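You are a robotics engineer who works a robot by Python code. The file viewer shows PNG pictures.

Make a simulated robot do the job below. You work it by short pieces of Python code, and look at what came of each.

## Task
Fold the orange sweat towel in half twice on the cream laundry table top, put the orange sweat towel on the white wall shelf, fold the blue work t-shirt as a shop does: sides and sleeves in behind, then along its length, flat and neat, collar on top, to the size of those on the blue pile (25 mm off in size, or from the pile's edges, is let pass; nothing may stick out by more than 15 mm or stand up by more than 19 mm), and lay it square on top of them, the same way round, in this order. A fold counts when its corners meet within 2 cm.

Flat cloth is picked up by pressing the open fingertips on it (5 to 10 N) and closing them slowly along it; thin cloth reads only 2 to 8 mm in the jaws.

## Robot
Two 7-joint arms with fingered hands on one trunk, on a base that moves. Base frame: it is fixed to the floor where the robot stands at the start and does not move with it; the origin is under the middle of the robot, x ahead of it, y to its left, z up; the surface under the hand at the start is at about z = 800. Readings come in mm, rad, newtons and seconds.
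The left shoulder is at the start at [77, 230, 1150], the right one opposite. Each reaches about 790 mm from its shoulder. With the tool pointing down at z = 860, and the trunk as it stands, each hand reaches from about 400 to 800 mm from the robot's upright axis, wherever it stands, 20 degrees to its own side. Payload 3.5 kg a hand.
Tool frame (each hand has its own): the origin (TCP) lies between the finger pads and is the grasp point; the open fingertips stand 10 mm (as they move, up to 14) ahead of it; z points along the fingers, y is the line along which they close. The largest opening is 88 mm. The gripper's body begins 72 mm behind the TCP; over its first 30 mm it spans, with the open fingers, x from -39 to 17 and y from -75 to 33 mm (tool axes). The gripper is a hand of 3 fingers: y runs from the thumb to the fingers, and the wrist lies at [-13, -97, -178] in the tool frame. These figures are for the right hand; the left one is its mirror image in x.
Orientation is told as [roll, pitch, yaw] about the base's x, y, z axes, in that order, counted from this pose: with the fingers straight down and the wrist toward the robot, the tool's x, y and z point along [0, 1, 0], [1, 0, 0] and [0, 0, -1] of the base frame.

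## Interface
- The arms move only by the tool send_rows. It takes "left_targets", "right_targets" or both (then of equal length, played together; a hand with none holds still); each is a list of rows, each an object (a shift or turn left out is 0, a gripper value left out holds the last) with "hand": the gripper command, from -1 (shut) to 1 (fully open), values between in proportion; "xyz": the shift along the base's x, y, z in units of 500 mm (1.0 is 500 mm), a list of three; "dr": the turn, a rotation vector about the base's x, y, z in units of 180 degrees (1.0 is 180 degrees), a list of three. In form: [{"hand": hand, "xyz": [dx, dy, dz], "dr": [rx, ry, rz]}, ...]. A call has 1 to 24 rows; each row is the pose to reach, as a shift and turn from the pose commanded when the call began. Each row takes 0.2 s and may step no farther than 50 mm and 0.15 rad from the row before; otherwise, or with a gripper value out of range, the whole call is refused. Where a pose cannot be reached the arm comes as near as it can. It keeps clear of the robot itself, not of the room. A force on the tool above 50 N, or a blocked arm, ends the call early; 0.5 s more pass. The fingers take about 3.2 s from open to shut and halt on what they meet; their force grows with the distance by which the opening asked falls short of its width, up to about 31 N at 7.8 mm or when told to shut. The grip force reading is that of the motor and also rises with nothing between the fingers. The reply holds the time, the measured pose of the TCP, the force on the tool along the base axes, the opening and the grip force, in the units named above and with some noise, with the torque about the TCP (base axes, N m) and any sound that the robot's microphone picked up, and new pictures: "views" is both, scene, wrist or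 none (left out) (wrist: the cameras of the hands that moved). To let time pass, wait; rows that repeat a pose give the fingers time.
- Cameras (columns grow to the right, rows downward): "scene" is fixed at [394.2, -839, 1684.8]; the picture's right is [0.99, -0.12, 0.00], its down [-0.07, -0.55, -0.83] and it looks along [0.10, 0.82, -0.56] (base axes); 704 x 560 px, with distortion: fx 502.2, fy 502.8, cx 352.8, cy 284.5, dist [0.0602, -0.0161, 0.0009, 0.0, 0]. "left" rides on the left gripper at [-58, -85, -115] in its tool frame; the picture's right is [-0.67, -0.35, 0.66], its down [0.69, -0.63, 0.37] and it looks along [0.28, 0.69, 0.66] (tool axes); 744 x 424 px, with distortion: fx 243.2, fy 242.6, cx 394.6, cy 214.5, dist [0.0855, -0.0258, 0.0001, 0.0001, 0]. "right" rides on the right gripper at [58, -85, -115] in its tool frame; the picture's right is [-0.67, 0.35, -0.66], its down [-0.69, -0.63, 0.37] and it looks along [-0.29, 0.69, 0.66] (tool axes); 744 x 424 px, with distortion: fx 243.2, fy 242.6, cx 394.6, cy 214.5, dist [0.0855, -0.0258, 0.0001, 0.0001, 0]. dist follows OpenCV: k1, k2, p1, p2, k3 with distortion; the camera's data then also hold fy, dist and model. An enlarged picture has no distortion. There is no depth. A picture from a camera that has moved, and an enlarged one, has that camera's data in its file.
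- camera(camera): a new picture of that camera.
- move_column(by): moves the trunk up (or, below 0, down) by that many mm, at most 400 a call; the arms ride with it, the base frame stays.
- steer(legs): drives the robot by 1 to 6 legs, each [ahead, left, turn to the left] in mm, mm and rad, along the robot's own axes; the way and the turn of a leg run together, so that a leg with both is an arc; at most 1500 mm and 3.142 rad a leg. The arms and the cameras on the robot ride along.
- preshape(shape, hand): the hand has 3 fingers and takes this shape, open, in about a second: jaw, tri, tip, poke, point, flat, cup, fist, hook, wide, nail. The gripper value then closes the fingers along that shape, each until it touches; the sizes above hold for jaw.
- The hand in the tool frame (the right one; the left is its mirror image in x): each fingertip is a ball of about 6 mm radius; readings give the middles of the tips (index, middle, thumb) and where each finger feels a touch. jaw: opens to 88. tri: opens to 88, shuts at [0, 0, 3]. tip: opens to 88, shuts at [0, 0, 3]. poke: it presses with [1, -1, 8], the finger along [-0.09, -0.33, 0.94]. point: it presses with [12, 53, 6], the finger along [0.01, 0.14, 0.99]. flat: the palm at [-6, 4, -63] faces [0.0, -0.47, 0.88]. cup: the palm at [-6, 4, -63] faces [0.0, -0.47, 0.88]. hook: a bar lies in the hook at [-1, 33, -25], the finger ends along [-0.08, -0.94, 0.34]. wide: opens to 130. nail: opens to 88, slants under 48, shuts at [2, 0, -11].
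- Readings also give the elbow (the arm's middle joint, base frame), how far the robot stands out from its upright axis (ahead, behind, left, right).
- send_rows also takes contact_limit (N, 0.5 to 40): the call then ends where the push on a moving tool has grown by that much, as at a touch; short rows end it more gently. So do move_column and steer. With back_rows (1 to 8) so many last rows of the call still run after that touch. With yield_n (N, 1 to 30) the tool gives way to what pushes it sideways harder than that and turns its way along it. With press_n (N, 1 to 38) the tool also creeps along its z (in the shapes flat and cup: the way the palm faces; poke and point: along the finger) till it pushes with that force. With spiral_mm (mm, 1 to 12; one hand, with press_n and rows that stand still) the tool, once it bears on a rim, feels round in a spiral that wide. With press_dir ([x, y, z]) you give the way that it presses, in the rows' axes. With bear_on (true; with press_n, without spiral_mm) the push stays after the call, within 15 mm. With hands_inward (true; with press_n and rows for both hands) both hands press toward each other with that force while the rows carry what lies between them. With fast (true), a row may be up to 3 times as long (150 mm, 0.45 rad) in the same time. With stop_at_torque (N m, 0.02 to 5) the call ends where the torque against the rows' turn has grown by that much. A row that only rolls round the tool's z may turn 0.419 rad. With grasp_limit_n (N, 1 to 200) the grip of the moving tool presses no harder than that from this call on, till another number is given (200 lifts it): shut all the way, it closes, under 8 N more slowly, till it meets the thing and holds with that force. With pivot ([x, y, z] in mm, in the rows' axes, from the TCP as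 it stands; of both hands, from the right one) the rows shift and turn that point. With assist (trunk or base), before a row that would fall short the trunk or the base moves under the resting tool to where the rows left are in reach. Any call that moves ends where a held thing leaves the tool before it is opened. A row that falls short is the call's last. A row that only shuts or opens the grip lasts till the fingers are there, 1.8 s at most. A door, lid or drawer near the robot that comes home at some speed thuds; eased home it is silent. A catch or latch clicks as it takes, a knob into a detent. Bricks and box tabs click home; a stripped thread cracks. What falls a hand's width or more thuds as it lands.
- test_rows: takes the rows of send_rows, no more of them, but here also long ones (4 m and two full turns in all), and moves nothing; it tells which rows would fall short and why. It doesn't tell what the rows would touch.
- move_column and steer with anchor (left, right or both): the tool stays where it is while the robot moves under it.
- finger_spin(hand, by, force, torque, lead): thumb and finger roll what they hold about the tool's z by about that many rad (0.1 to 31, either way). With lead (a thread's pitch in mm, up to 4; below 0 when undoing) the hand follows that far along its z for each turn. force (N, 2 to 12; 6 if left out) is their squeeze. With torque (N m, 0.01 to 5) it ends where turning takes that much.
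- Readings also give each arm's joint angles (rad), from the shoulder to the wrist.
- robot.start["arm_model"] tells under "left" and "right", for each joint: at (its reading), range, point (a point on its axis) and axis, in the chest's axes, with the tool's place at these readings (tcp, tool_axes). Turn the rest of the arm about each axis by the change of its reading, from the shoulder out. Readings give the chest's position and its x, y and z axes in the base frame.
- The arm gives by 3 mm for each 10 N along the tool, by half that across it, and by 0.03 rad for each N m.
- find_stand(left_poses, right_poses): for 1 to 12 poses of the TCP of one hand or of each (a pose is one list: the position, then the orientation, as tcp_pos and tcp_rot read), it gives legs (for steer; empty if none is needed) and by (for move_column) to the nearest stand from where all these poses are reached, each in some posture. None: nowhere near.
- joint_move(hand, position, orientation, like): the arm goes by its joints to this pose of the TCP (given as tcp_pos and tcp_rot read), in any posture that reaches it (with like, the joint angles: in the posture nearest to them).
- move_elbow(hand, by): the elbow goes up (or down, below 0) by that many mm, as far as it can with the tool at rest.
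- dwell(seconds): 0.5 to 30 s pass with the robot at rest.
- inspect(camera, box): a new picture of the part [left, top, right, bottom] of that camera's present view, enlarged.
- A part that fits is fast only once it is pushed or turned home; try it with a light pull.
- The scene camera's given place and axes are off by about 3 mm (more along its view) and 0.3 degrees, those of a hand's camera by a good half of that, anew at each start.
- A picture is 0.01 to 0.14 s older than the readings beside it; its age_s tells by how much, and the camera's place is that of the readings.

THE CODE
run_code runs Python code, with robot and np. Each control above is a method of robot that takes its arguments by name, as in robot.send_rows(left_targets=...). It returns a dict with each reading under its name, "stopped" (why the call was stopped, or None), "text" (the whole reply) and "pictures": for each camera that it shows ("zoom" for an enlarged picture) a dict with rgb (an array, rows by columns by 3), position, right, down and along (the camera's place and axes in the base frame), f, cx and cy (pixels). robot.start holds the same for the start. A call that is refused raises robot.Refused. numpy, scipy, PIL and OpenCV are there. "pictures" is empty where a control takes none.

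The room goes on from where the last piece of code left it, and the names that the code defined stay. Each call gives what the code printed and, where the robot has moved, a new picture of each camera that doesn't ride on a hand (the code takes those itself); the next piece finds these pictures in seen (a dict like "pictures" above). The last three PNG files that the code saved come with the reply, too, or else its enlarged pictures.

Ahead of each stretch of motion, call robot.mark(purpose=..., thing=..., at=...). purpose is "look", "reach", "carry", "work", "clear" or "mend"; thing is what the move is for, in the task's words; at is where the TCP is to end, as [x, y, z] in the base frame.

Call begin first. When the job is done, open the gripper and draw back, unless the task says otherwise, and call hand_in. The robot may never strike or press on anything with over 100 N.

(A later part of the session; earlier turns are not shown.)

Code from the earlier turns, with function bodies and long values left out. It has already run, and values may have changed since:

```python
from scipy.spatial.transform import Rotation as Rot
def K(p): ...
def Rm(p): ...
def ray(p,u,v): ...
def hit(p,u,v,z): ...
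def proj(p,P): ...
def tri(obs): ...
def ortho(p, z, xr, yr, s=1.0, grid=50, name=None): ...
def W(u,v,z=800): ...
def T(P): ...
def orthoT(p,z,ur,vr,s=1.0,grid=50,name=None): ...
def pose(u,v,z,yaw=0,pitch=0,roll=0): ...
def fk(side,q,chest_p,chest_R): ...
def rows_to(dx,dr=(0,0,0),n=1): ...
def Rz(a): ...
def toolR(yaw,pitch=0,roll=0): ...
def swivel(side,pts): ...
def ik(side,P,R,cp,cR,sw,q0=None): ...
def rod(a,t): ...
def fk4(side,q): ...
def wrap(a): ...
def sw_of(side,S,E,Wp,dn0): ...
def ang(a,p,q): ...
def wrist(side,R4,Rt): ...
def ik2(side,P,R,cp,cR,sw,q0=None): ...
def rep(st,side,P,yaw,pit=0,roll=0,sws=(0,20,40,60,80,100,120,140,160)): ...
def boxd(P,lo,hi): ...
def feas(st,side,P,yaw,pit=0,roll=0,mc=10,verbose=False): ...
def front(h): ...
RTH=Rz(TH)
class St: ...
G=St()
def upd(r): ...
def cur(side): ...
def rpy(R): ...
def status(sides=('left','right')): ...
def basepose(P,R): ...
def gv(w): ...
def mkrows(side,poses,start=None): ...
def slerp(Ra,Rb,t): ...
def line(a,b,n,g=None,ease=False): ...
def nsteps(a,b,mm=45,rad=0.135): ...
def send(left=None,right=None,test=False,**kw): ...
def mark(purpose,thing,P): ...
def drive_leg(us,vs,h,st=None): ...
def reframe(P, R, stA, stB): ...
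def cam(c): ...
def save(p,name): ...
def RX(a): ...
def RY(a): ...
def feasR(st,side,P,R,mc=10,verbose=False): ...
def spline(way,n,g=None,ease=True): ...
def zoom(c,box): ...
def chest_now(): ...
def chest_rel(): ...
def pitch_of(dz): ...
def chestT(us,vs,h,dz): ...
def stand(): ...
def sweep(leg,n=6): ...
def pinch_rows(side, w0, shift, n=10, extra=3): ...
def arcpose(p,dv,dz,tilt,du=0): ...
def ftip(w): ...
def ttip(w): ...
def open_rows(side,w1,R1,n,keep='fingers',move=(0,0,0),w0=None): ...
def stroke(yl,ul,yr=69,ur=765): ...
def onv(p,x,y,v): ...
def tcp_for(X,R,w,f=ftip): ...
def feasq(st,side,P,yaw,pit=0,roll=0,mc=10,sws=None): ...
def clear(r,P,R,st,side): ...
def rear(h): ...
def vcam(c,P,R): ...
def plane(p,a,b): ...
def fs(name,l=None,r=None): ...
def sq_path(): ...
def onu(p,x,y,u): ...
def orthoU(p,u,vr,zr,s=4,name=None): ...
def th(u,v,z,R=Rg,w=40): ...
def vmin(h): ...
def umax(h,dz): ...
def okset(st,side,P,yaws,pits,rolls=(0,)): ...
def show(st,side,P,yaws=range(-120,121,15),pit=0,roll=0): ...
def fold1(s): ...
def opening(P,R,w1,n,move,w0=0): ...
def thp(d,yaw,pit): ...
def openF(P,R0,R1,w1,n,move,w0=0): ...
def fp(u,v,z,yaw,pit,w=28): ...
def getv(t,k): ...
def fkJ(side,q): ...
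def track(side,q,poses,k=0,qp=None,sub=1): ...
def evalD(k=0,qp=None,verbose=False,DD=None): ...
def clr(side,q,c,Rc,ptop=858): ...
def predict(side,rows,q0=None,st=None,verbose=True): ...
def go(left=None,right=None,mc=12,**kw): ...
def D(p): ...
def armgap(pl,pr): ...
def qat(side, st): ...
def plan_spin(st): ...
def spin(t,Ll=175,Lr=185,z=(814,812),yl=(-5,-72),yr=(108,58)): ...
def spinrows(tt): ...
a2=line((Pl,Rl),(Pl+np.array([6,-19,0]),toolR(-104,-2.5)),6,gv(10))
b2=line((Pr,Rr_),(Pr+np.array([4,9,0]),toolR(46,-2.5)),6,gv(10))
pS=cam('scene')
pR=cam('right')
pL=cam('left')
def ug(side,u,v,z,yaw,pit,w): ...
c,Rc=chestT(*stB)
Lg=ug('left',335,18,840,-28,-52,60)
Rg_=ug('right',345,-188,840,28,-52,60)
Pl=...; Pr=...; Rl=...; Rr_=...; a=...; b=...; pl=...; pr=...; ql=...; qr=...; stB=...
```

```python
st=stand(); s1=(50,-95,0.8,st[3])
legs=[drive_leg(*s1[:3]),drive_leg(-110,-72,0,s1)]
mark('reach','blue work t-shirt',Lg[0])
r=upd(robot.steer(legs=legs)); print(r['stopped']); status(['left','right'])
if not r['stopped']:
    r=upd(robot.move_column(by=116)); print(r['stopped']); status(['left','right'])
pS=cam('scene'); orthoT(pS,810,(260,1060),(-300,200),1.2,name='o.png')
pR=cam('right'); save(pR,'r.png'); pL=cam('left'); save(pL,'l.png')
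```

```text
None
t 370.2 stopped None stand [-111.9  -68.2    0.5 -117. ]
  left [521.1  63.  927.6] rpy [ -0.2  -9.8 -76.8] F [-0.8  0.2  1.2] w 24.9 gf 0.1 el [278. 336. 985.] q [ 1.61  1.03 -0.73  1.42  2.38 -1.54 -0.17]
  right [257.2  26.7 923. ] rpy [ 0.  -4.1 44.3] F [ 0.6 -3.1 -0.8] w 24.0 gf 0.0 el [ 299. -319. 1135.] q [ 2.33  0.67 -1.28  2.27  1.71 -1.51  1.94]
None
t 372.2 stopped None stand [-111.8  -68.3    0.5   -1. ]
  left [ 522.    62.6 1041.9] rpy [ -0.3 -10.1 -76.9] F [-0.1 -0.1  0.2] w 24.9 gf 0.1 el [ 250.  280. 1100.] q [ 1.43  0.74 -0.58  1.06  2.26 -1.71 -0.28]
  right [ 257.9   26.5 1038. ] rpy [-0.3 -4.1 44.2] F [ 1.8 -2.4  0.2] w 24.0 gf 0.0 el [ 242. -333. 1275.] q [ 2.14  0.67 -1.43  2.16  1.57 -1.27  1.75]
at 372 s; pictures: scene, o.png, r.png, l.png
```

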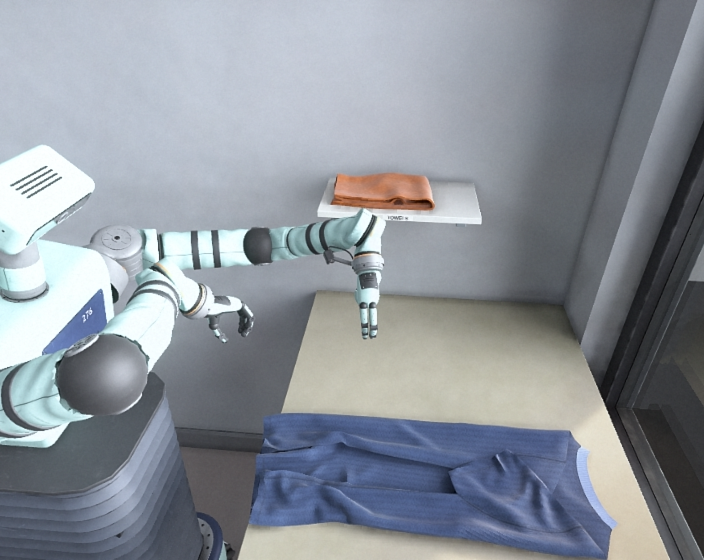

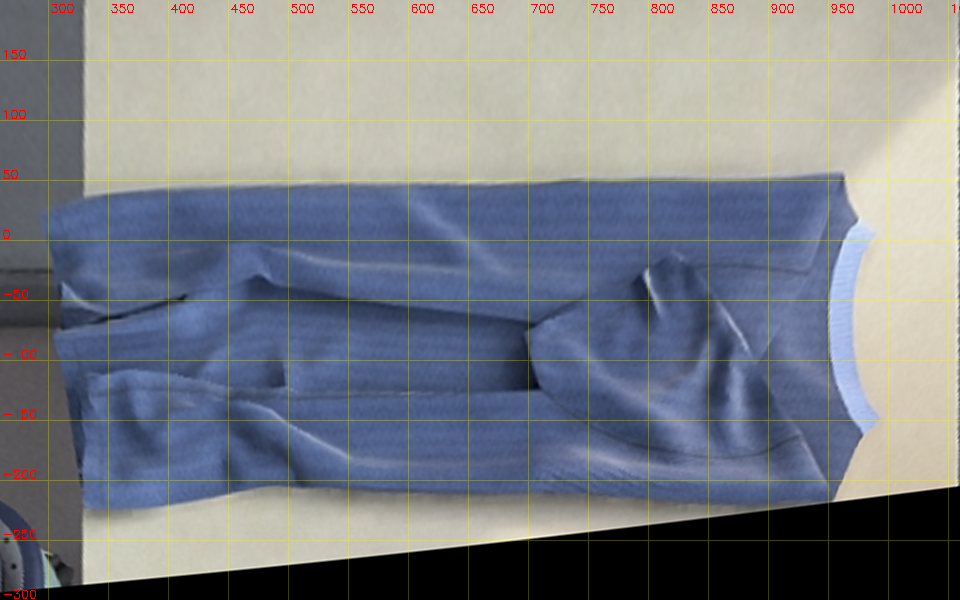

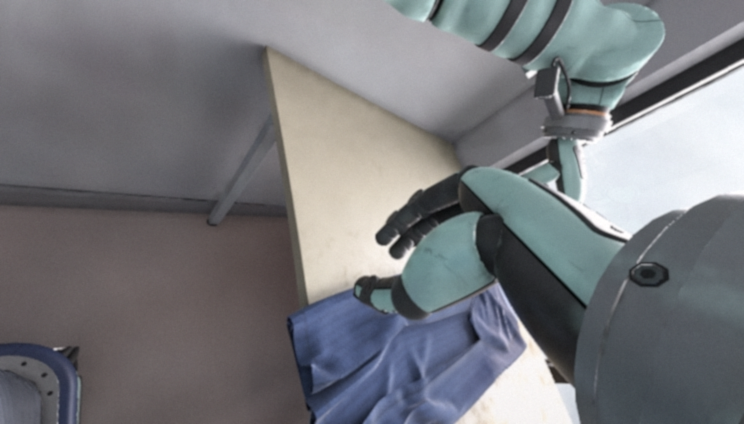

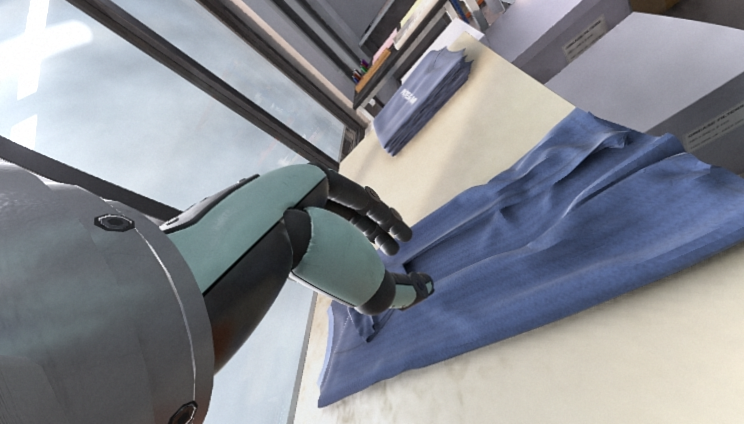

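```python
z2=zoom('scene',[235,400,395,535]); save(z2,'z2.png'); orthoT(z2,808,(270,520),(-250,70),3,name='o.png')
z1=zoom('right',[270,290,420,424]); save(z1,'z1.png')
```

```text
at 372 s; pictures: z2.png, o.png, z1.png
```

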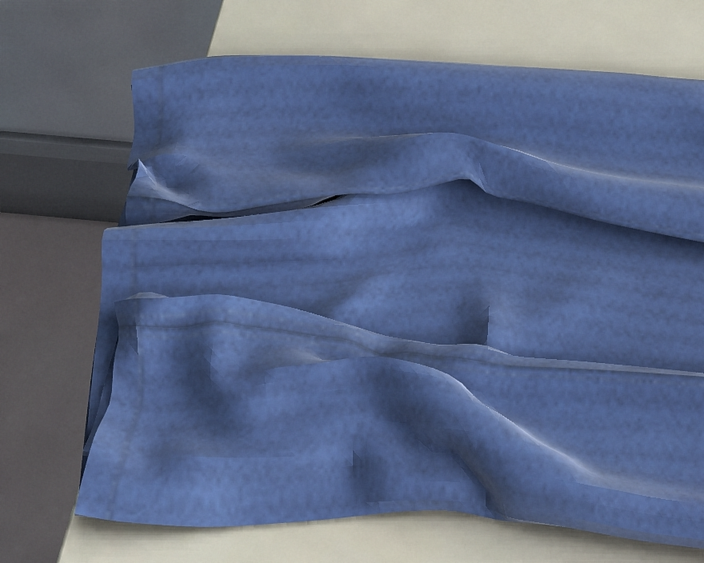

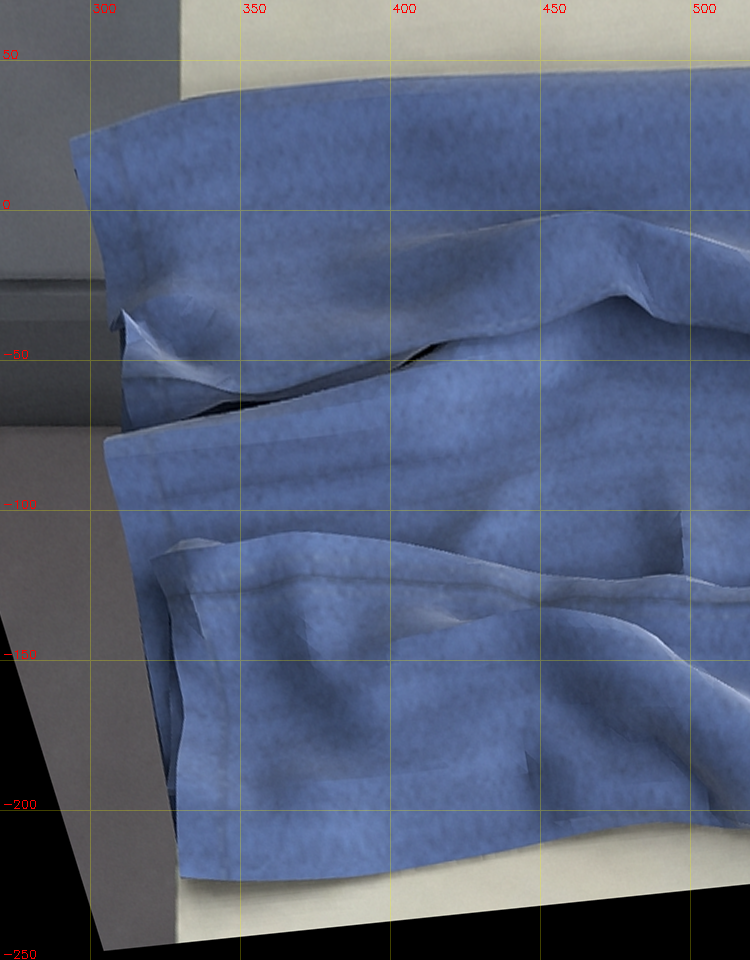

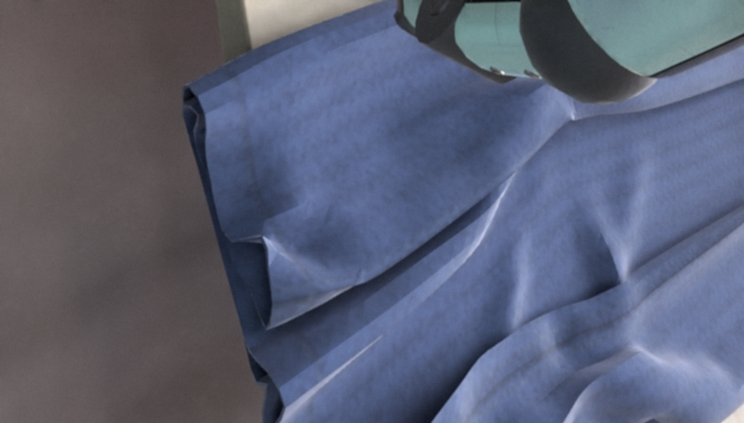

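```python
Pl,Rl=cur('left'); Pr,Rr_=cur('right')
Lg=ug('left',342,8,836,-28,-54,64); Rg_=ug('right',360,-196,836,28,-54,80)
a=spline([(Pl,Rl),((410,50,935),toolR(-45,-32)),ug('left',342,10,880,-28,-52,64),Lg],20,gv(64)); b=spline([(Pr,Rr_),((370,-110,960),toolR(35,-25)),ug('right',358,-194,895,28,-50,80),Rg_],20,gv(80))
for nm,rows,w in(('L',a,64),('R',b,80)): print(nm,[tuple(np.round((p[0]+p[1]@ttip(w))[[0,2]]).astype(int)) for p in rows[10:]])
mark('reach','blue work t-shirt',Lg[0])
if go(left=a,right=b,mc=8):
    pR=cam('right'); save(pR,'r.png'); pL=cam('left'); save(pL,'l.png')
    z2=zoom('scene',[200,380,340,540]); save(z2,'z2.png')
```

```text
L [(np.int64(381), np.int64(907)), (np.int64(364), np.int64(893)), (np.int64(346), np.int64(880)), (np.int64(329), np.int64(867)), (np.int64(314), np.int64(854)), (np.int64(304), np.int64(840)), (np.int64(300), np.int64(825)), (np.int64(300), np.int64(810)), (np.int64(301), np.int64(792)), (np.int64(302), np.int64(775))]
R [(np.int64(333), np.int64(918)), (np.int64(326), np.int64(901)), (np.int64(319), np.int64(885)), (np.int64(311), np.int64(867)), (np.int64(306), np.int64(849)), (np.int64(304), np.int64(832)), (np.int64(305), np.int64(814)), (np.int64(307), np.int64(796)), (np.int64(309), np.int64(778)), (np.int64(311), np.int64(762))]
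 pred left {'table': 132, 'pile': 715, 'shelf': 23, 'wall': 91, 'jm': 0.18} j 4 E [-109.  257.  832.] q [-0.11  0.33 -0.43  2.09  0.12 -0.11  0.11] step 0.17
 pred right {'table': 118, 'pile': 225, 'shelf': 389, 'wall': 559, 'jm': 0.07} j 4 E [  93. -548.  984.] q [ 0.68  1.1  -1.45  2.08 -0.98 -1.15  2.5 ] step 0.22
every row is in reach
t 377.4 stopped None stand [-111.8  -68.3    0.5   -1. ]
  left [318.4  20.7 809.6] rpy [  0.  -53.6 -27.9] F [ 0.4 -1.9  0.6] w 63.0 gf 0.0 el [-110.  258.  832.] q [-0.11  0.34 -0.43  2.09  0.14 -0.13  0.11]
  right [ 332.8 -210.6  801.5] rpy [ -0.  -53.7  28.4] F [ 0.8 -2.2 -0.2] w 80.7 gf 0.1 el [  90. -550.  984.] q [ 0.67  1.11 -1.44  2.08 -0.98 -1.12  2.49]
at 377 s; pictures: scene, r.png, l.png, z2.png
```

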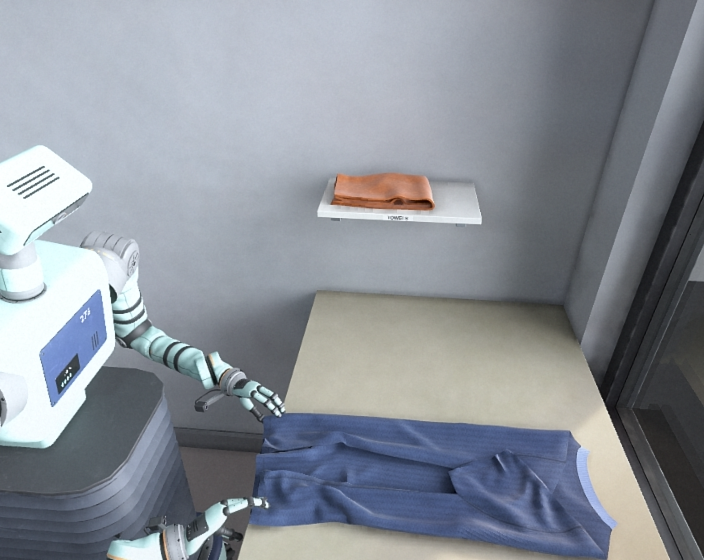

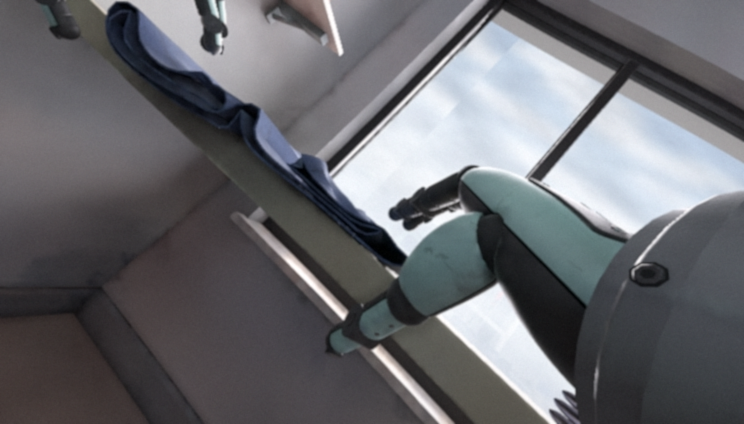

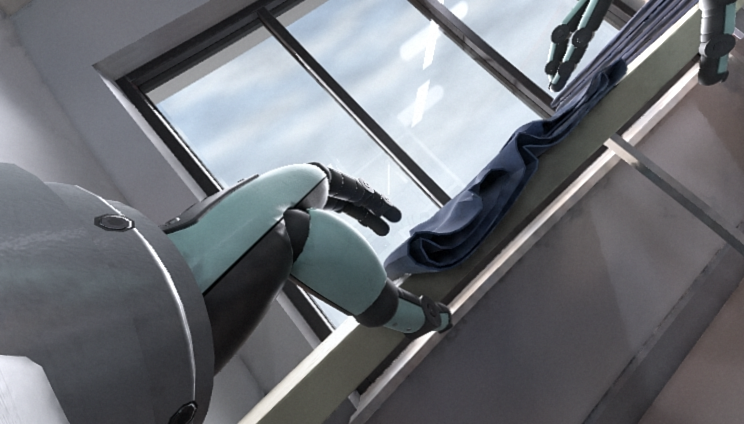

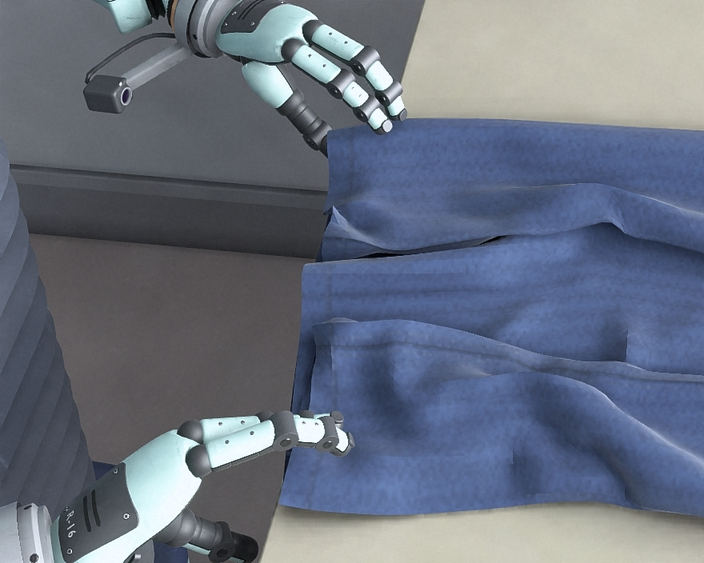

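```python
status(('left','right'))
print(stand())
ps=cam('scene'); pl_=cam('left'); pr_=cam('right')
save(ps,'s.png'); save(pl_,'l.png'); save(pr_,'r.png')
import inspect as _i
```

```text
t 377.4 stopped None stand [-111.8  -68.3    0.5   -1. ]
  left [318.4  20.7 809.6] rpy [  0.  -53.6 -27.9] F [ 0.4 -1.9  0.6] w 63.0 gf 0.0 el [-110.  258.  832.] q [-0.11  0.34 -0.43  2.09  0.14 -0.13  0.11]
  right [ 332.8 -210.6  801.5] rpy [ -0.  -53.7  28.4] F [ 0.8 -2.2 -0.2] w 80.7 gf 0.1 el [  90. -550.  984.] q [ 0.67  1.11 -1.44  2.08 -0.98 -1.12  2.49]
(np.float64(-111.80122540296873), np.float64(-68.30033673705115), np.float64(0.5095200661480545), -1.0)
at 377 s; pictures: s.png, l.png, r.png
```

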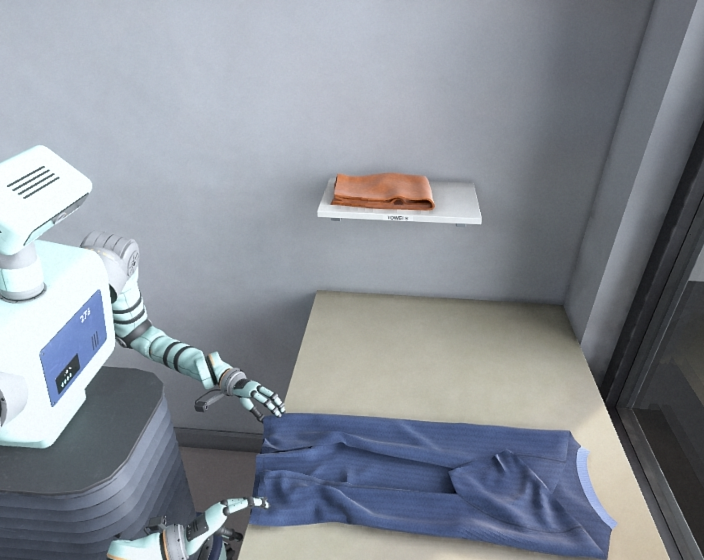

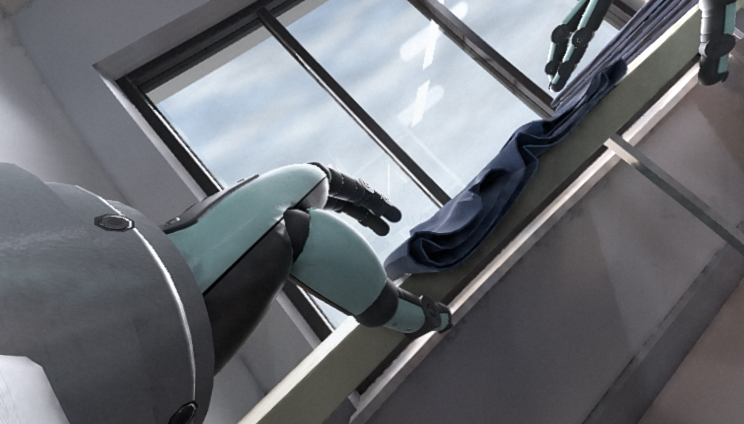

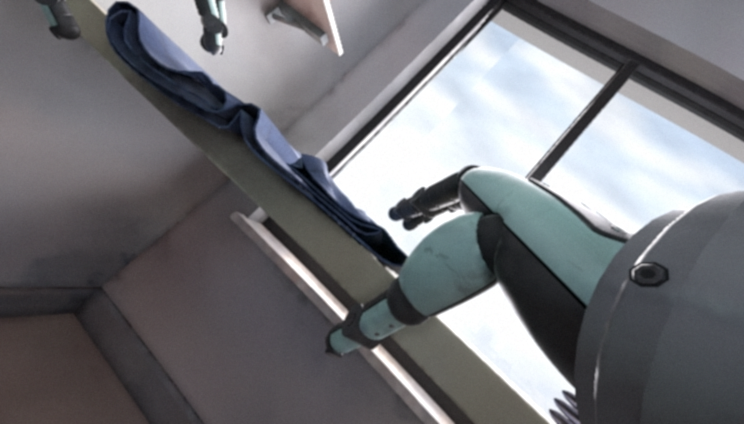

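```python
zs=zoom('scene',[215,385,375,545]); save(zs,'zs.png')
zl=zoom('left',[340,140,520,340]); save(zl,'zl.png')
zr=zoom('right',[290,150,470,370]); save(zr,'zr.png')
print({s:[np.round(j['range'],2).tolist() for j in robot.start['arm_model'][s]['joints']] if 'joints' in robot.start['arm_model'][s] else robot.start['arm_model'][s] for s in('left','right')})
```

```text
{'left': {'at': [2.57977, 1.21667, -1.30603, 1.26292, 2.69269, -2.44521, 1.59401], 'range': [[-1.15192, 2.96706], [-0.40143, 2.56563], [-2.56563, 2.56563], [0.03491, 2.51327], [-2.86234, 2.86234], [-2.86234, 2.86234], [-3.00197, 3.00197]], 'point': [[36.9, 172.5, 0.9], [47.4, 229.1, 36.1], [76.5, 283.8, 101.8], [149.8, 388.5, 271.9], [182.1, 359.7, 357.5], [235.3, 248.3, 507.6], [275.6, 248.3, 470.2]], 'axis': [[0.0008, -0.9552, -0.2959], [-0.8476, -0.1577, 0.5066], [-0.3222, -0.6057, -0.7275], [0.9284, -0.0519, -0.3679], [-0.274, 0.5731, -0.7724], [-0.9556, 0.0198, -0.2939], [-0.7327, -0.0003, 0.6806]], 'slides': [False, False, False, False, False, False, False], 'tcp': [361.9, 235.7, 349.6], 'tool_axes': [[-0.0003, 1.0, 0.0001], [0.9845, 0.0003, 0.1756], [0.1756, 0.0002, -0.9845]]}, 'right': {'at': [2.7173, 1.08682, -1.30533, 1.75109, -1.97344, 2.28289, -2.65307], 'range': [[-1.15192, 2.96706], [-0.40143, 2.56563], [-2.56563, 2.56563], [0.03491, 2.51327], [-2.86234, 2.86234], [-2.86234, 2.86234], [-3.00197, 3.00197]], 'point': [[36.9, -173.5, 0.8], [45.0, -229.6, 37.1], [71.1, -273.6, 111.6], [133.1, -351.1, 299.8], [140.4, -274.5, 357.0], [138.2, -91.8, 423.3], [178.4, -91.7, 385.8]], 'axis': [[-0.0007, -0.9555, 0.2951], [0.9124, -0.1214, -0.3909], [0.2886, -0.4866, 0.8246], [-0.9566, -0.1098, 0.27], [-0.0116, 0.9399, 0.3412], [0.0868, 0.7649, -0.6383], [0.731, 0.0016, -0.6824]], 'slides': [False,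 False, False, False, False, False, False], 'tcp': [264.4, -78.8, 265.0], 'tool_axes': [[-0.002, 1.0, 0.0002], [0.9849, 0.0019, 0.1731], [0.1731, 0.0005, -0.9849]]}}
at 377 s; pictures: zs.png, zl.png, zr.png
```

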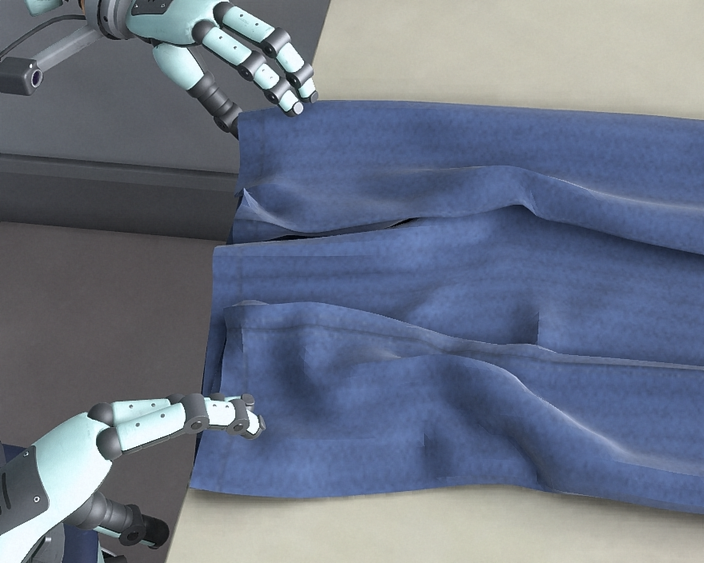

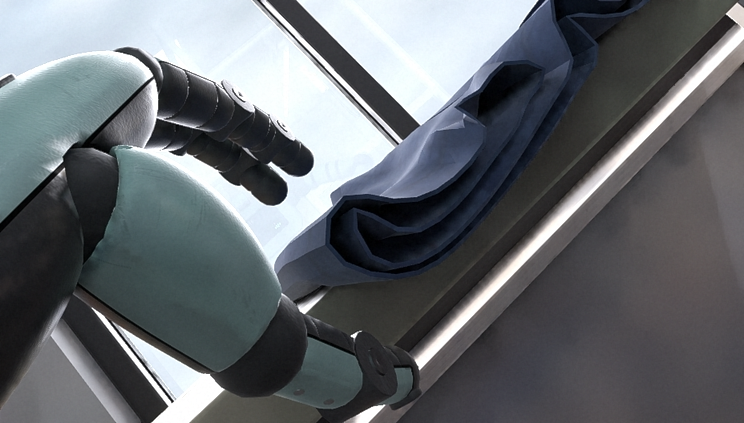

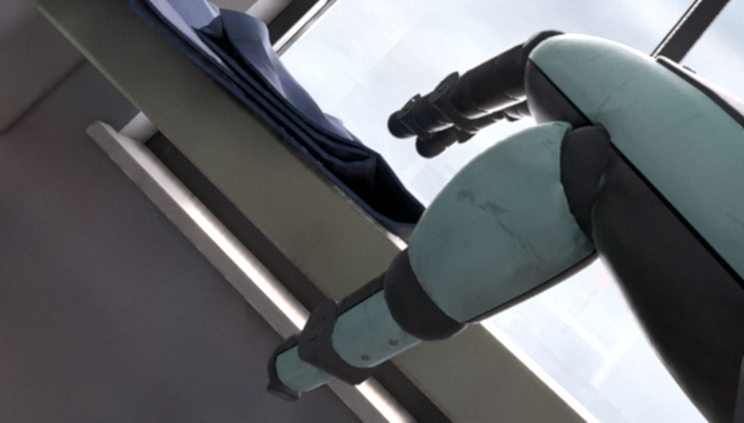

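```python
L0=cur('left'); R0=cur('right')
L1=ug('left',322,9,819,-28,-54,50); R1=ug('right',358,-197,813,28,-54,70)
mark('reach','blue work t-shirt',R1[0])
lr=line(L0,L1,4,gv(50),True); rr=line(R0,R1,4,gv(70),True)
if go(left=lr,right=rr):
    P,R=cur('right')
    rows=[(P,R,gv(70))]*3+line((P,R),(P+np.array([-31,-3,0]),R),5,gv(70),True)
    mark('work','blue work t-shirt',rows[-1][0])
    go(right=rows,press_n=5,press_dir=[0,0,-1])
for s in('left','right'):
    P,R=cur(s); print(s,'fingers',np.round(P+R@ftip(G.last[s+'_grip_width']),1))
zs=zoom('scene',[215,385,375,545]); save(zs,'zs.png')
zl=zoom('left',[340,140,520,340]); save(zl,'zl.png')
zr=zoom('right',[290,150,470,370]); save(zr,'zr.png')
```

```text
pred left {'table': 136, 'pile': 717, 'shelf': 391, 'wall': 213, 'jm': 0.42} j 4 E [-125.  255.  836.] q [-0.16  0.33 -0.44  2.07  0.1  -0.05  0.07] step 0.02
 pred right {'table': 116, 'pile': 225, 'shelf': 699, 'wall': 785, 'jm': 0.45} j 4 E [  89. -543.  970.] q [ 0.66  1.06 -1.44  2.   -1.02 -1.14  2.53] step 0.02
every row is in reach
t 378.7 stopped None stand [-111.8  -68.3    0.5   -1. ]
  left [303.4  18.2 794.8] rpy [  0.5 -54.  -28.3] F [ 0.8 -0.6  0.5] w 49.8 gf 0.0 el [-125.  254.  835.] q [-0.16  0.33 -0.44  2.07  0.09 -0.04  0.07]
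  right [ 334.  -209.5  782.5] rpy [ -0.2 -54.2  28. ] F [-0.4 -1.4 -1.3] w 74.4 gf 0.0 el [  88. -542.  969.] q [ 0.65  1.06 -1.44  2.   -1.03 -1.14  2.53]
 pred right {'table': 118, 'pile': 226, 'shelf': 699, 'wall': 786, 'jm': 0.44} j 4 E [  72. -550.  969.] q [ 0.59  1.08 -1.46  2.07 -1.05 -1.19  2.51] step 0.02
every row is in reach
t 380.8 stopped None stand [-111.7  -68.3    0.5   -1. ]
  right [ 303.4 -211.9  774.5] rpy [ -0.3 -54.4  28.1] F [ 1.3 -1.2  3.5] w 72.0 gf 0.0 el [  70. -546.  962.] q [ 0.57  1.06 -1.44  2.04 -1.09 -1.18  2.53]
left fingers [321.8   8.5 818.3]
right fingers [ 327.3 -199.1  807.1]
at 381 s; pictures: scene, zs.png, zl.png, zr.png
```

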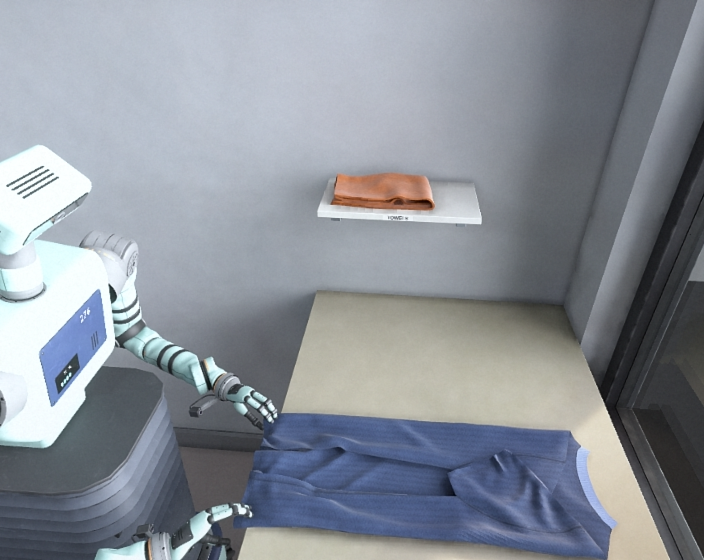

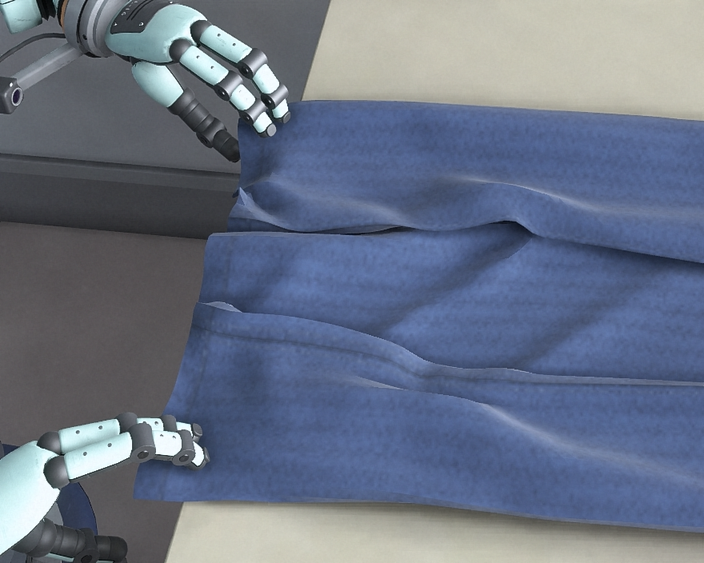

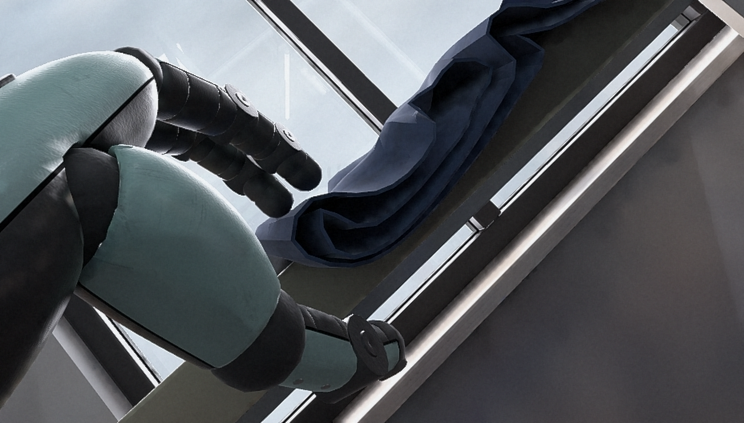

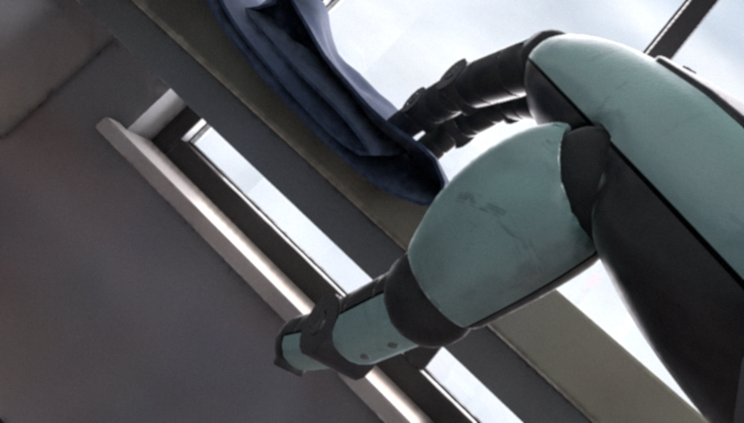

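```python
for xy in[(258,228),(300,258),(345,267),(400,258),(450,220)]:
    print('L',xy,np.round(onu(zl,*xy,296),0),np.round(onu(zl,*xy,302),0))
for xy in[(440,180),(420,203),(380,193),(330,160)]:
    print('R',xy,np.round(onu(zr,*xy,300),0),np.round(onu(zr,*xy,305),0))
for xy in[(240,120),(240,150),(232,215),(208,236),(195,305),(165,415),(135,497)]:
    print('S',xy,np.round(T(hit(zs,*xy,797)),0))
for s,p in(('left',zl),('right',zr)):
    P,R=cur(s); w=G.last[s+'_grip_width']; F=P+R@ftip(w)
    pts=[F-R[:,1]*(k+12.6) for k in(w,40,30,20,10,0)]
    print(s,np.round(pts),np.round(proj(p,[RTH@x for x in pts])),np.round(proj(zs,[RTH@x for x in pts])))
```

```text
Traceback (most recent call last):
  File "code199", line 2, in <module>
    print('L',xy,np.round(onu(zl,*xy,296),0),np.round(onu(zl,*xy,302),0))
                          ~~~^^^^^^^^^^^^
  File "code71", line 4, in onu
    d=RTH.T@ray(p,x,y); o=T(p['position']); return o+d*(u-o[0])/d[0]
            ~~~^^^^^^^
  File "code2", line 12, in ray
    n=cv2.undistortPointsIter(np.array([[[u,v]]],float),K(p),D(p),None,None,(cv2.TERM_CRITERIA_COUNT|cv2.TERM_CRITERIA_EPS,100,1e-9))[0,0]
      ~~~~~~~~~~~~~~~~~~~~~~~^^^^^^^^^^^^^^^^^^^^^^^^^^^^^^^^^^^^^^^^^^^^^^^^^^^^^^^^^^^^^^^^^^^^^^^^^^^^^^^^^^^^^^^^^^^^^^^^^^^^^^^^
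cv2.error: OpenCV(4.12.0) :-1: error: (-5:Bad argument) in function 'undistortPointsIter'
> Overload resolution failed:
>  - distCoeffs is not a numpy array, neither a scalar
>  - Expected Ptr<cv::UMat> for argument 'distCoeffs'
at 381 s; pictures: none, as the robot has not moved
```

```python
print(D(zl)); print({k:v for k,v in zl.items() if k!='rgb'})
```

```text
[0, 0, 0, 0, 0]
{'position': array([152.9,  -0.1, 793.5]), 'right': array([-0.1913, -0.7162, -0.6711]), 'down': array([ 0.3942,  0.5702, -0.7208]), 'along': array([ 0.8989, -0.4024,  0.1733]), 'f': 522.2, 'cx': 298.4, 'cy': 158.7, 'age_s': 0.049}
at 381 s; pictures: none, as the robot has not moved
```

```python
def D(p):
    d=p.get('dist'); return np.array(d if d is not None else [0,0,0,0,0],float)
for xy in[(258,228),(300,258),(345,267),(400,258),(450,220)]:
    print('L',xy,np.round(onu(zl,*xy,296),0),np.round(onu(zl,*xy,302),0))
for xy in[(440,180),(420,203),(380,193),(330,160)]:
    print('R',xy,np.round(onu(zr,*xy,300),0),np.round(onu(zr,*xy,305),0))
for xy in[(240,120),(240,150),(232,215),(208,236),(195,305),(165,415),(135,497)]:
    print('S',xy,np.round(T(hit(zs,*xy,797)),0))
for s,p in(('left',zl),('right',zr)):
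    P,R=cur(s); w=G.last[s+'_grip_width']; F=P+R@ftip(w)
    pts=[F-R[:,1]*(k+12.6) for k in(w,40,30,20,10,0)]
    print(s,np.round(pts),np.round(proj(p,[RTH@x for x in pts])),np.round(proj(zs,[RTH@x for x in pts])))
```

```text
L (258, 228) [296.  27. 813.] [302.  27. 813.]
L (300, 258) [296.  24. 798.] [302.  24. 799.]
L (345, 267) [296.  17. 788.] [302.  16. 788.]
L (400, 258) [296.   4. 780.] [302.   2. 779.]
L (450, 220) [296. -15. 778.] [302. -17. 777.]
R (440, 180) [ 300. -219.  796.] [ 305. -219.  797.]
R (420, 203) [ 300. -219.  787.] [ 305. -219.  787.]
R (380, 193) [ 300. -208.  781.] [ 305. -207.  781.]
R (330, 160) [ 300. -188.  778.] [ 305. -187.  778.]
S (240, 120) [292.  27. 797.]
S (240, 150) [298.   3. 797.]
S (232, 215) [306. -45. 797.]
S (208, 236) [295. -61. 797.]
S (195, 305) [ 300. -109.  797.]
S (165, 415) [ 303. -177.  797.]
S (135, 497) [ 301. -224.  797.]
left [[290.  26. 768.]
 [295.  23. 776.]
 [300.  20. 784.]
 [305.  18. 792.]
 [310.  15. 800.]
 [315.  12. 808.]] [[377. 352.]
 [360. 319.]
 [345. 289.]
 [331. 262.]
 [318. 237.]
 [306. 214.]] [[240. 152.]
 [246. 148.]
 [251. 143.]
 [257. 139.]
 [263. 134.]
 [269. 129.]]
right [[ 284. -222.  738.]
 [ 300. -214.  764.]
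 [ 305. -211.  773.]
 [ 311. -208.  781.]
 [ 316. -205.  789.]
 [ 321. -203.  797.]] [[309. 345.]
 [359. 246.]
 [371. 221.]
 [383. 198.]
 [394. 177.]
 [403. 158.]] [[120. 553.]
 [148. 513.]
 [157. 500.]
 [167. 488.]
 [176. 475.]
 [185. 462.]]
at 381 s; pictures: none, as the robot has not moved
```

```python
def fpath(keys,n):
    # keys: (t, finger ball place, yaw, pitch, w); rows with the finger balls on that path
    from scipy.interpolate import PchipInterpolator
    ts=[k[0] for k in keys]; cs=PchipInterpolator(ts,np.array([np.r_[k[1],k[2],k[3],k[4]] for k in keys],float)); out=[]
    for i in range(1,n+1):
        x=cs(i/n); R=toolR(x[3],x[4]); out.append((tcp_for(x[:3],R,x[5]),R,gv(x[5]) if x[5]>0.01 else -1))
    return out
kl=[(0,(321.8,8.5,818.3),-28,-54,50),(0.25,(334,9,824),-28,-68,50),(0.6,(330,10,821),-28,-68,24),(1,(322,12,816),-28,-68,0)]
kr=[(0,(327.3,-199.1,807.1),28,-54,72),(0.25,(328,-199,812),28,-68,52),(0.6,(328,-199,815),28,-68,25),(1,(323,-200,816),28,-68,0)]
lr=fpath(kl,14); rr=fpath(kr,14)
for rows,k in((lr,kl),(rr,kr)):
    print([tuple(np.round((r[0]+r[1]@ttip((r[2]+1)*44))[[0,2]]).astype(int).tolist()) for r in rows])
lr+=[lr[-1]]*2; rr+=[rr[-1]]*2
predict('left',lr); predict('right',rr); send(left=lr,right=rr,test=True)
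```

```text
[(298, 767), (307, 767), (312, 766), (313, 767), (313, 770), (315, 775), (316, 781), (317, 786), (317, 790), (318, 793), (318, 796), (318, 799), (317, 802), (317, 805)]
[(292, 741), (299, 745), (304, 750), (307, 756), (309, 762), (311, 768), (312, 773), (314, 779), (316, 783), (317, 788), (317, 793), (318, 797), (318, 801), (318, 805)]
 pred left {'table': 130, 'pile': 710, 'shelf': 398, 'wall': 218, 'jm': 0.53} j 4 E [-112.  245.  829.] q [-0.11  0.29 -0.45  1.92 -0.    0.35 -0.03] step 0.18
 pred right {'table': 131, 'pile': 238, 'shelf': 701, 'wall': 786, 'jm': 0.23} j 7 E [  70. -537.  949.] q [ 0.56  1.   -1.39  1.96 -1.26 -1.31  2.69] step 0.1
every row is in reach
at 382 s; pictures: scene
```

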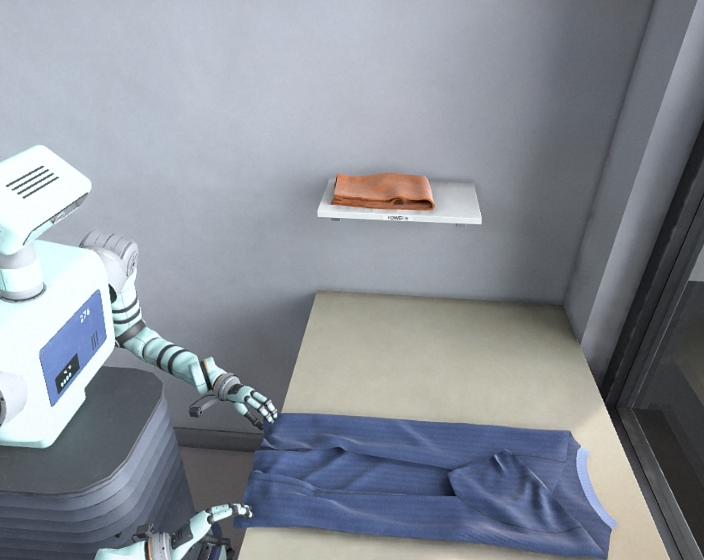

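```python
mark('reach','blue work t-shirt',rr[-1][0])
go(left=lr,right=rr,grasp_limit_n=12)
zs=zoom('scene',[215,385,375,545]); save(zs,'zs.png')
zl=zoom('left',[340,140,520,340]); save(zl,'zl.png')
zr=zoom('right',[250,130,430,350]); save(zr,'zr.png')
```

```text
pred left {'table': 130, 'pile': 710, 'shelf': 398, 'wall': 218, 'jm': 0.53} j 4 E [-112.  245.  829.] q [-0.11  0.29 -0.45  1.92 -0.    0.35 -0.03] step 0.18
 pred right {'table': 131, 'pile': 238, 'shelf': 701, 'wall': 786, 'jm': 0.23} j 7 E [  70. -537.  949.] q [ 0.56  1.   -1.39  1.96 -1.26 -1.31  2.69] step 0.1
every row is in reach
t 385.5 stopped None stand [-111.8  -68.3    0.5   -1. ]
  left [317.7  14.7 811.4] rpy [ -0.6 -68.  -27.4] F [0.9 0.3 1.9] w 6.0 gf 11.6 el [-110.  247.  829.] q [-0.11  0.3  -0.44  1.92  0.    0.35 -0.03]
  right [ 318.4 -202.6  809.7] rpy [  1.  -67.9  27.2] F [ 0.3 -3.8  1.3] w 0.0 gf 12.1 el [  71. -536.  948.] q [ 0.56  1.   -1.4   1.96 -1.26 -1.31  2.71]
at 386 s; pictures: scene, zs.png, zl.png, zr.png
```

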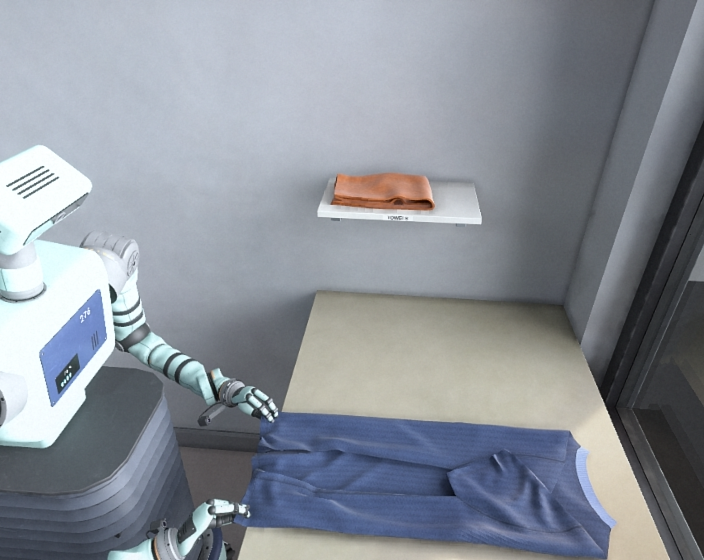

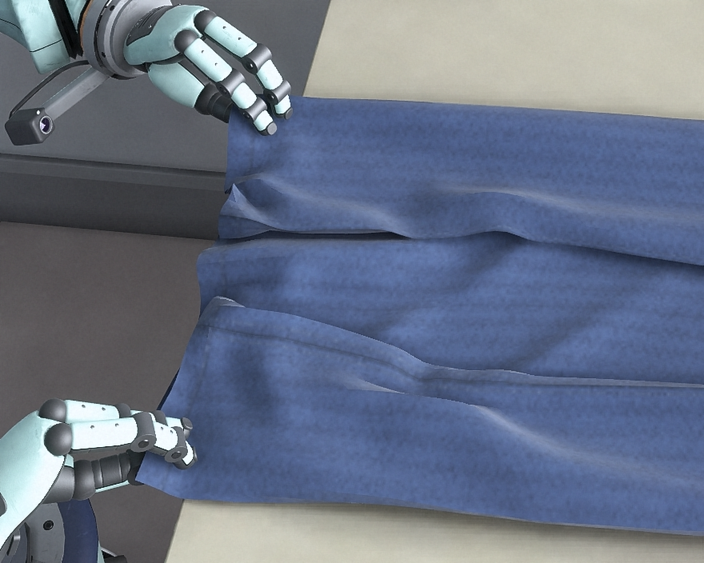

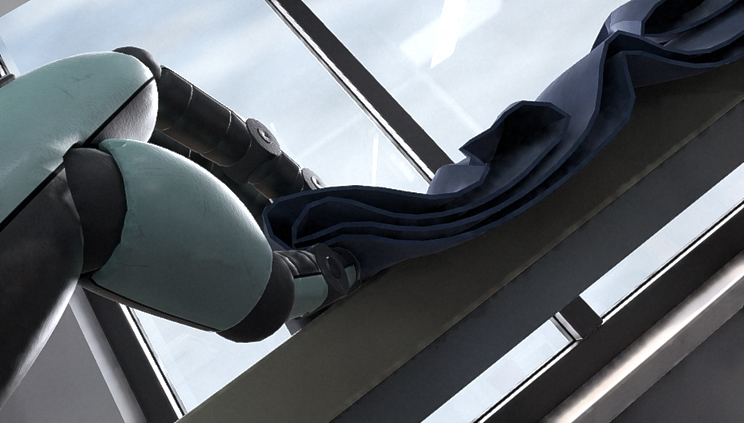

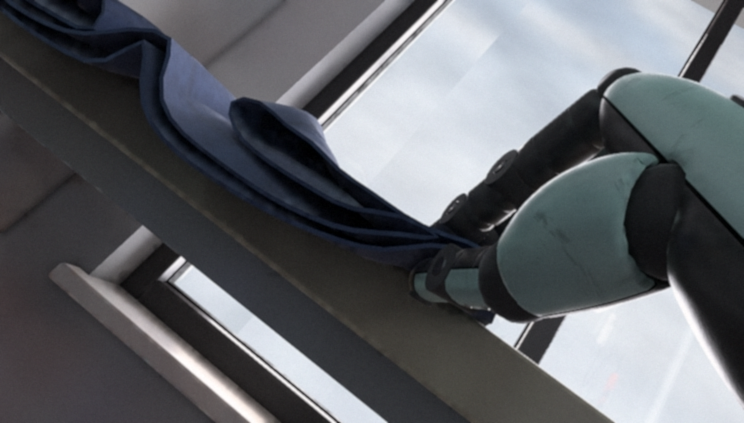

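```python
def Ry_(d): return Rot.from_euler('y',np.radians(d)).as_matrix()
RL0=cur('left')[1]; RR0=cur('right')[1]; PL0=cur('left')[0]; PR0=cur('right')[0]
def hemrows(keys,n):
    from scipy.interpolate import PchipInterpolator
    cs=PchipInterpolator([k[0] for k in keys],np.array([k[1:] for k in keys],float)); L=[];R=[]
    for i in range(1,n+1):
        u,z,vl,vr,th=cs(i/n)
        L.append((np.array([u,vl,z]),Ry_(th)@RL0)); R.append((np.array([u,vr,z]),Ry_(th)@RR0))
    return L,R
k1=[(0,318,810.5,14.7,-202.6,0),(0.2,320,850,22,-210,8),(0.6,335,990,25,-211,32),(1,365,1110,28,-208,50)]
l1,r1=hemrows(k1,14)
pl=predict('left',l1); pr=predict('right',r1); print('gap',armgap(pl,pr))
s0=stand()
for us in(40,80,120):
  for dz in (-1,):
    st=(us,-75,0,dz); du=us-s0[0]
    k2=[(0,365+du,1110,22,-214,50),(0.5,(365+du+760)/2,965,22,-214,72),(1,760,822,22,-214,83)]
    l2,r2=hemrows(k2,12); print('us',us)
    a=predict('left',l2,pl['q'],st); b=predict('right',r2,pr['q'],st); print(' gap',armgap(a,b), np.round(rpy(l2[-1][1])))
send(left=l1,right=r1,test=True)
```

```text
pred left {'table': 100, 'pile': 714, 'shelf': 164, 'wall': 216, 'jm': -0.03} j 4 E [214. 219. 956.] q [ 1.03  0.34  0.02  2.31  1.65 -2.5   1.71] step 0.3
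 pred right {'table': 133, 'pile': 238, 'shelf': 607, 'wall': 780, 'jm': -0.08} j 4 E [  98. -566. 1220.] q [ 1.7   1.59 -1.17  2.35  1.38 -0.9   1.65] step 0.25
gap 334.7346659606819
us 40
 pred left {'table': 29, 'pile': 643, 'shelf': 119, 'wall': 268, 'jm': 0.29} j 4 E [386. 175. 970.] q [ 1.13  0.23  0.07  0.85  0.99 -1.47  0.68] step 0.34
 pred right {'table': 137, 'pile': 218, 'shelf': 597, 'wall': 785, 'jm': 0.25} j 4 E [ 384. -470. 1141.] q [ 1.56  0.98 -1.2   1.22  2.54 -1.11  0.74] step 0.61
 gap 347.28237397041096 [-29.  13. -10.]
us 80
 pred left {'table': 22, 'pile': 638, 'shelf': 118, 'wall': 265, 'jm': 0.28} j 4 E [430. 156. 978.] q [ 1.17  0.18  0.11  0.74  1.02 -1.52  0.56] step 0.25
 pred right {'table': 114, 'pile': 202, 'shelf': 597, 'wall': 785, 'jm': 0.24} j 4 E [ 448. -397. 1056.] q [ 1.39  0.65 -1.25  0.76  2.14 -0.97  0.49] step 0.25
 gap 347.28216494772136 [-29.  13. -10.]
us 120
 pred left {'table': 12, 'pile': 638, 'shelf': 117, 'wall': 262, 'jm': 0.27} j 4 E [437. 162. 929.] q [ 0.99  0.15  0.09  1.1   1.06 -1.71  0.73] step 0.15
 pred right {'table': 114, 'pile': 184, 'shelf': 597, 'wall': 785, 'jm': 0.23} j 4 E [ 470. -447. 1067.] q [ 1.36  0.82 -1.33  1.12  2.   -0.85  0.69] step 0.15
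 gap 347.28255515210486 [-29.  13. -10.]
left hand would fall short: row 8, 9, 10, 11, 12, 13, 14 (row 8: joint 4 at its end (1 is at the shoulder); short by 18.0 mm and 0.052 rad; another posture of the arm reaches the last pose; with assist the robot looks for a place from which the rows are in reach)
at 386 s; pictures: scene
```

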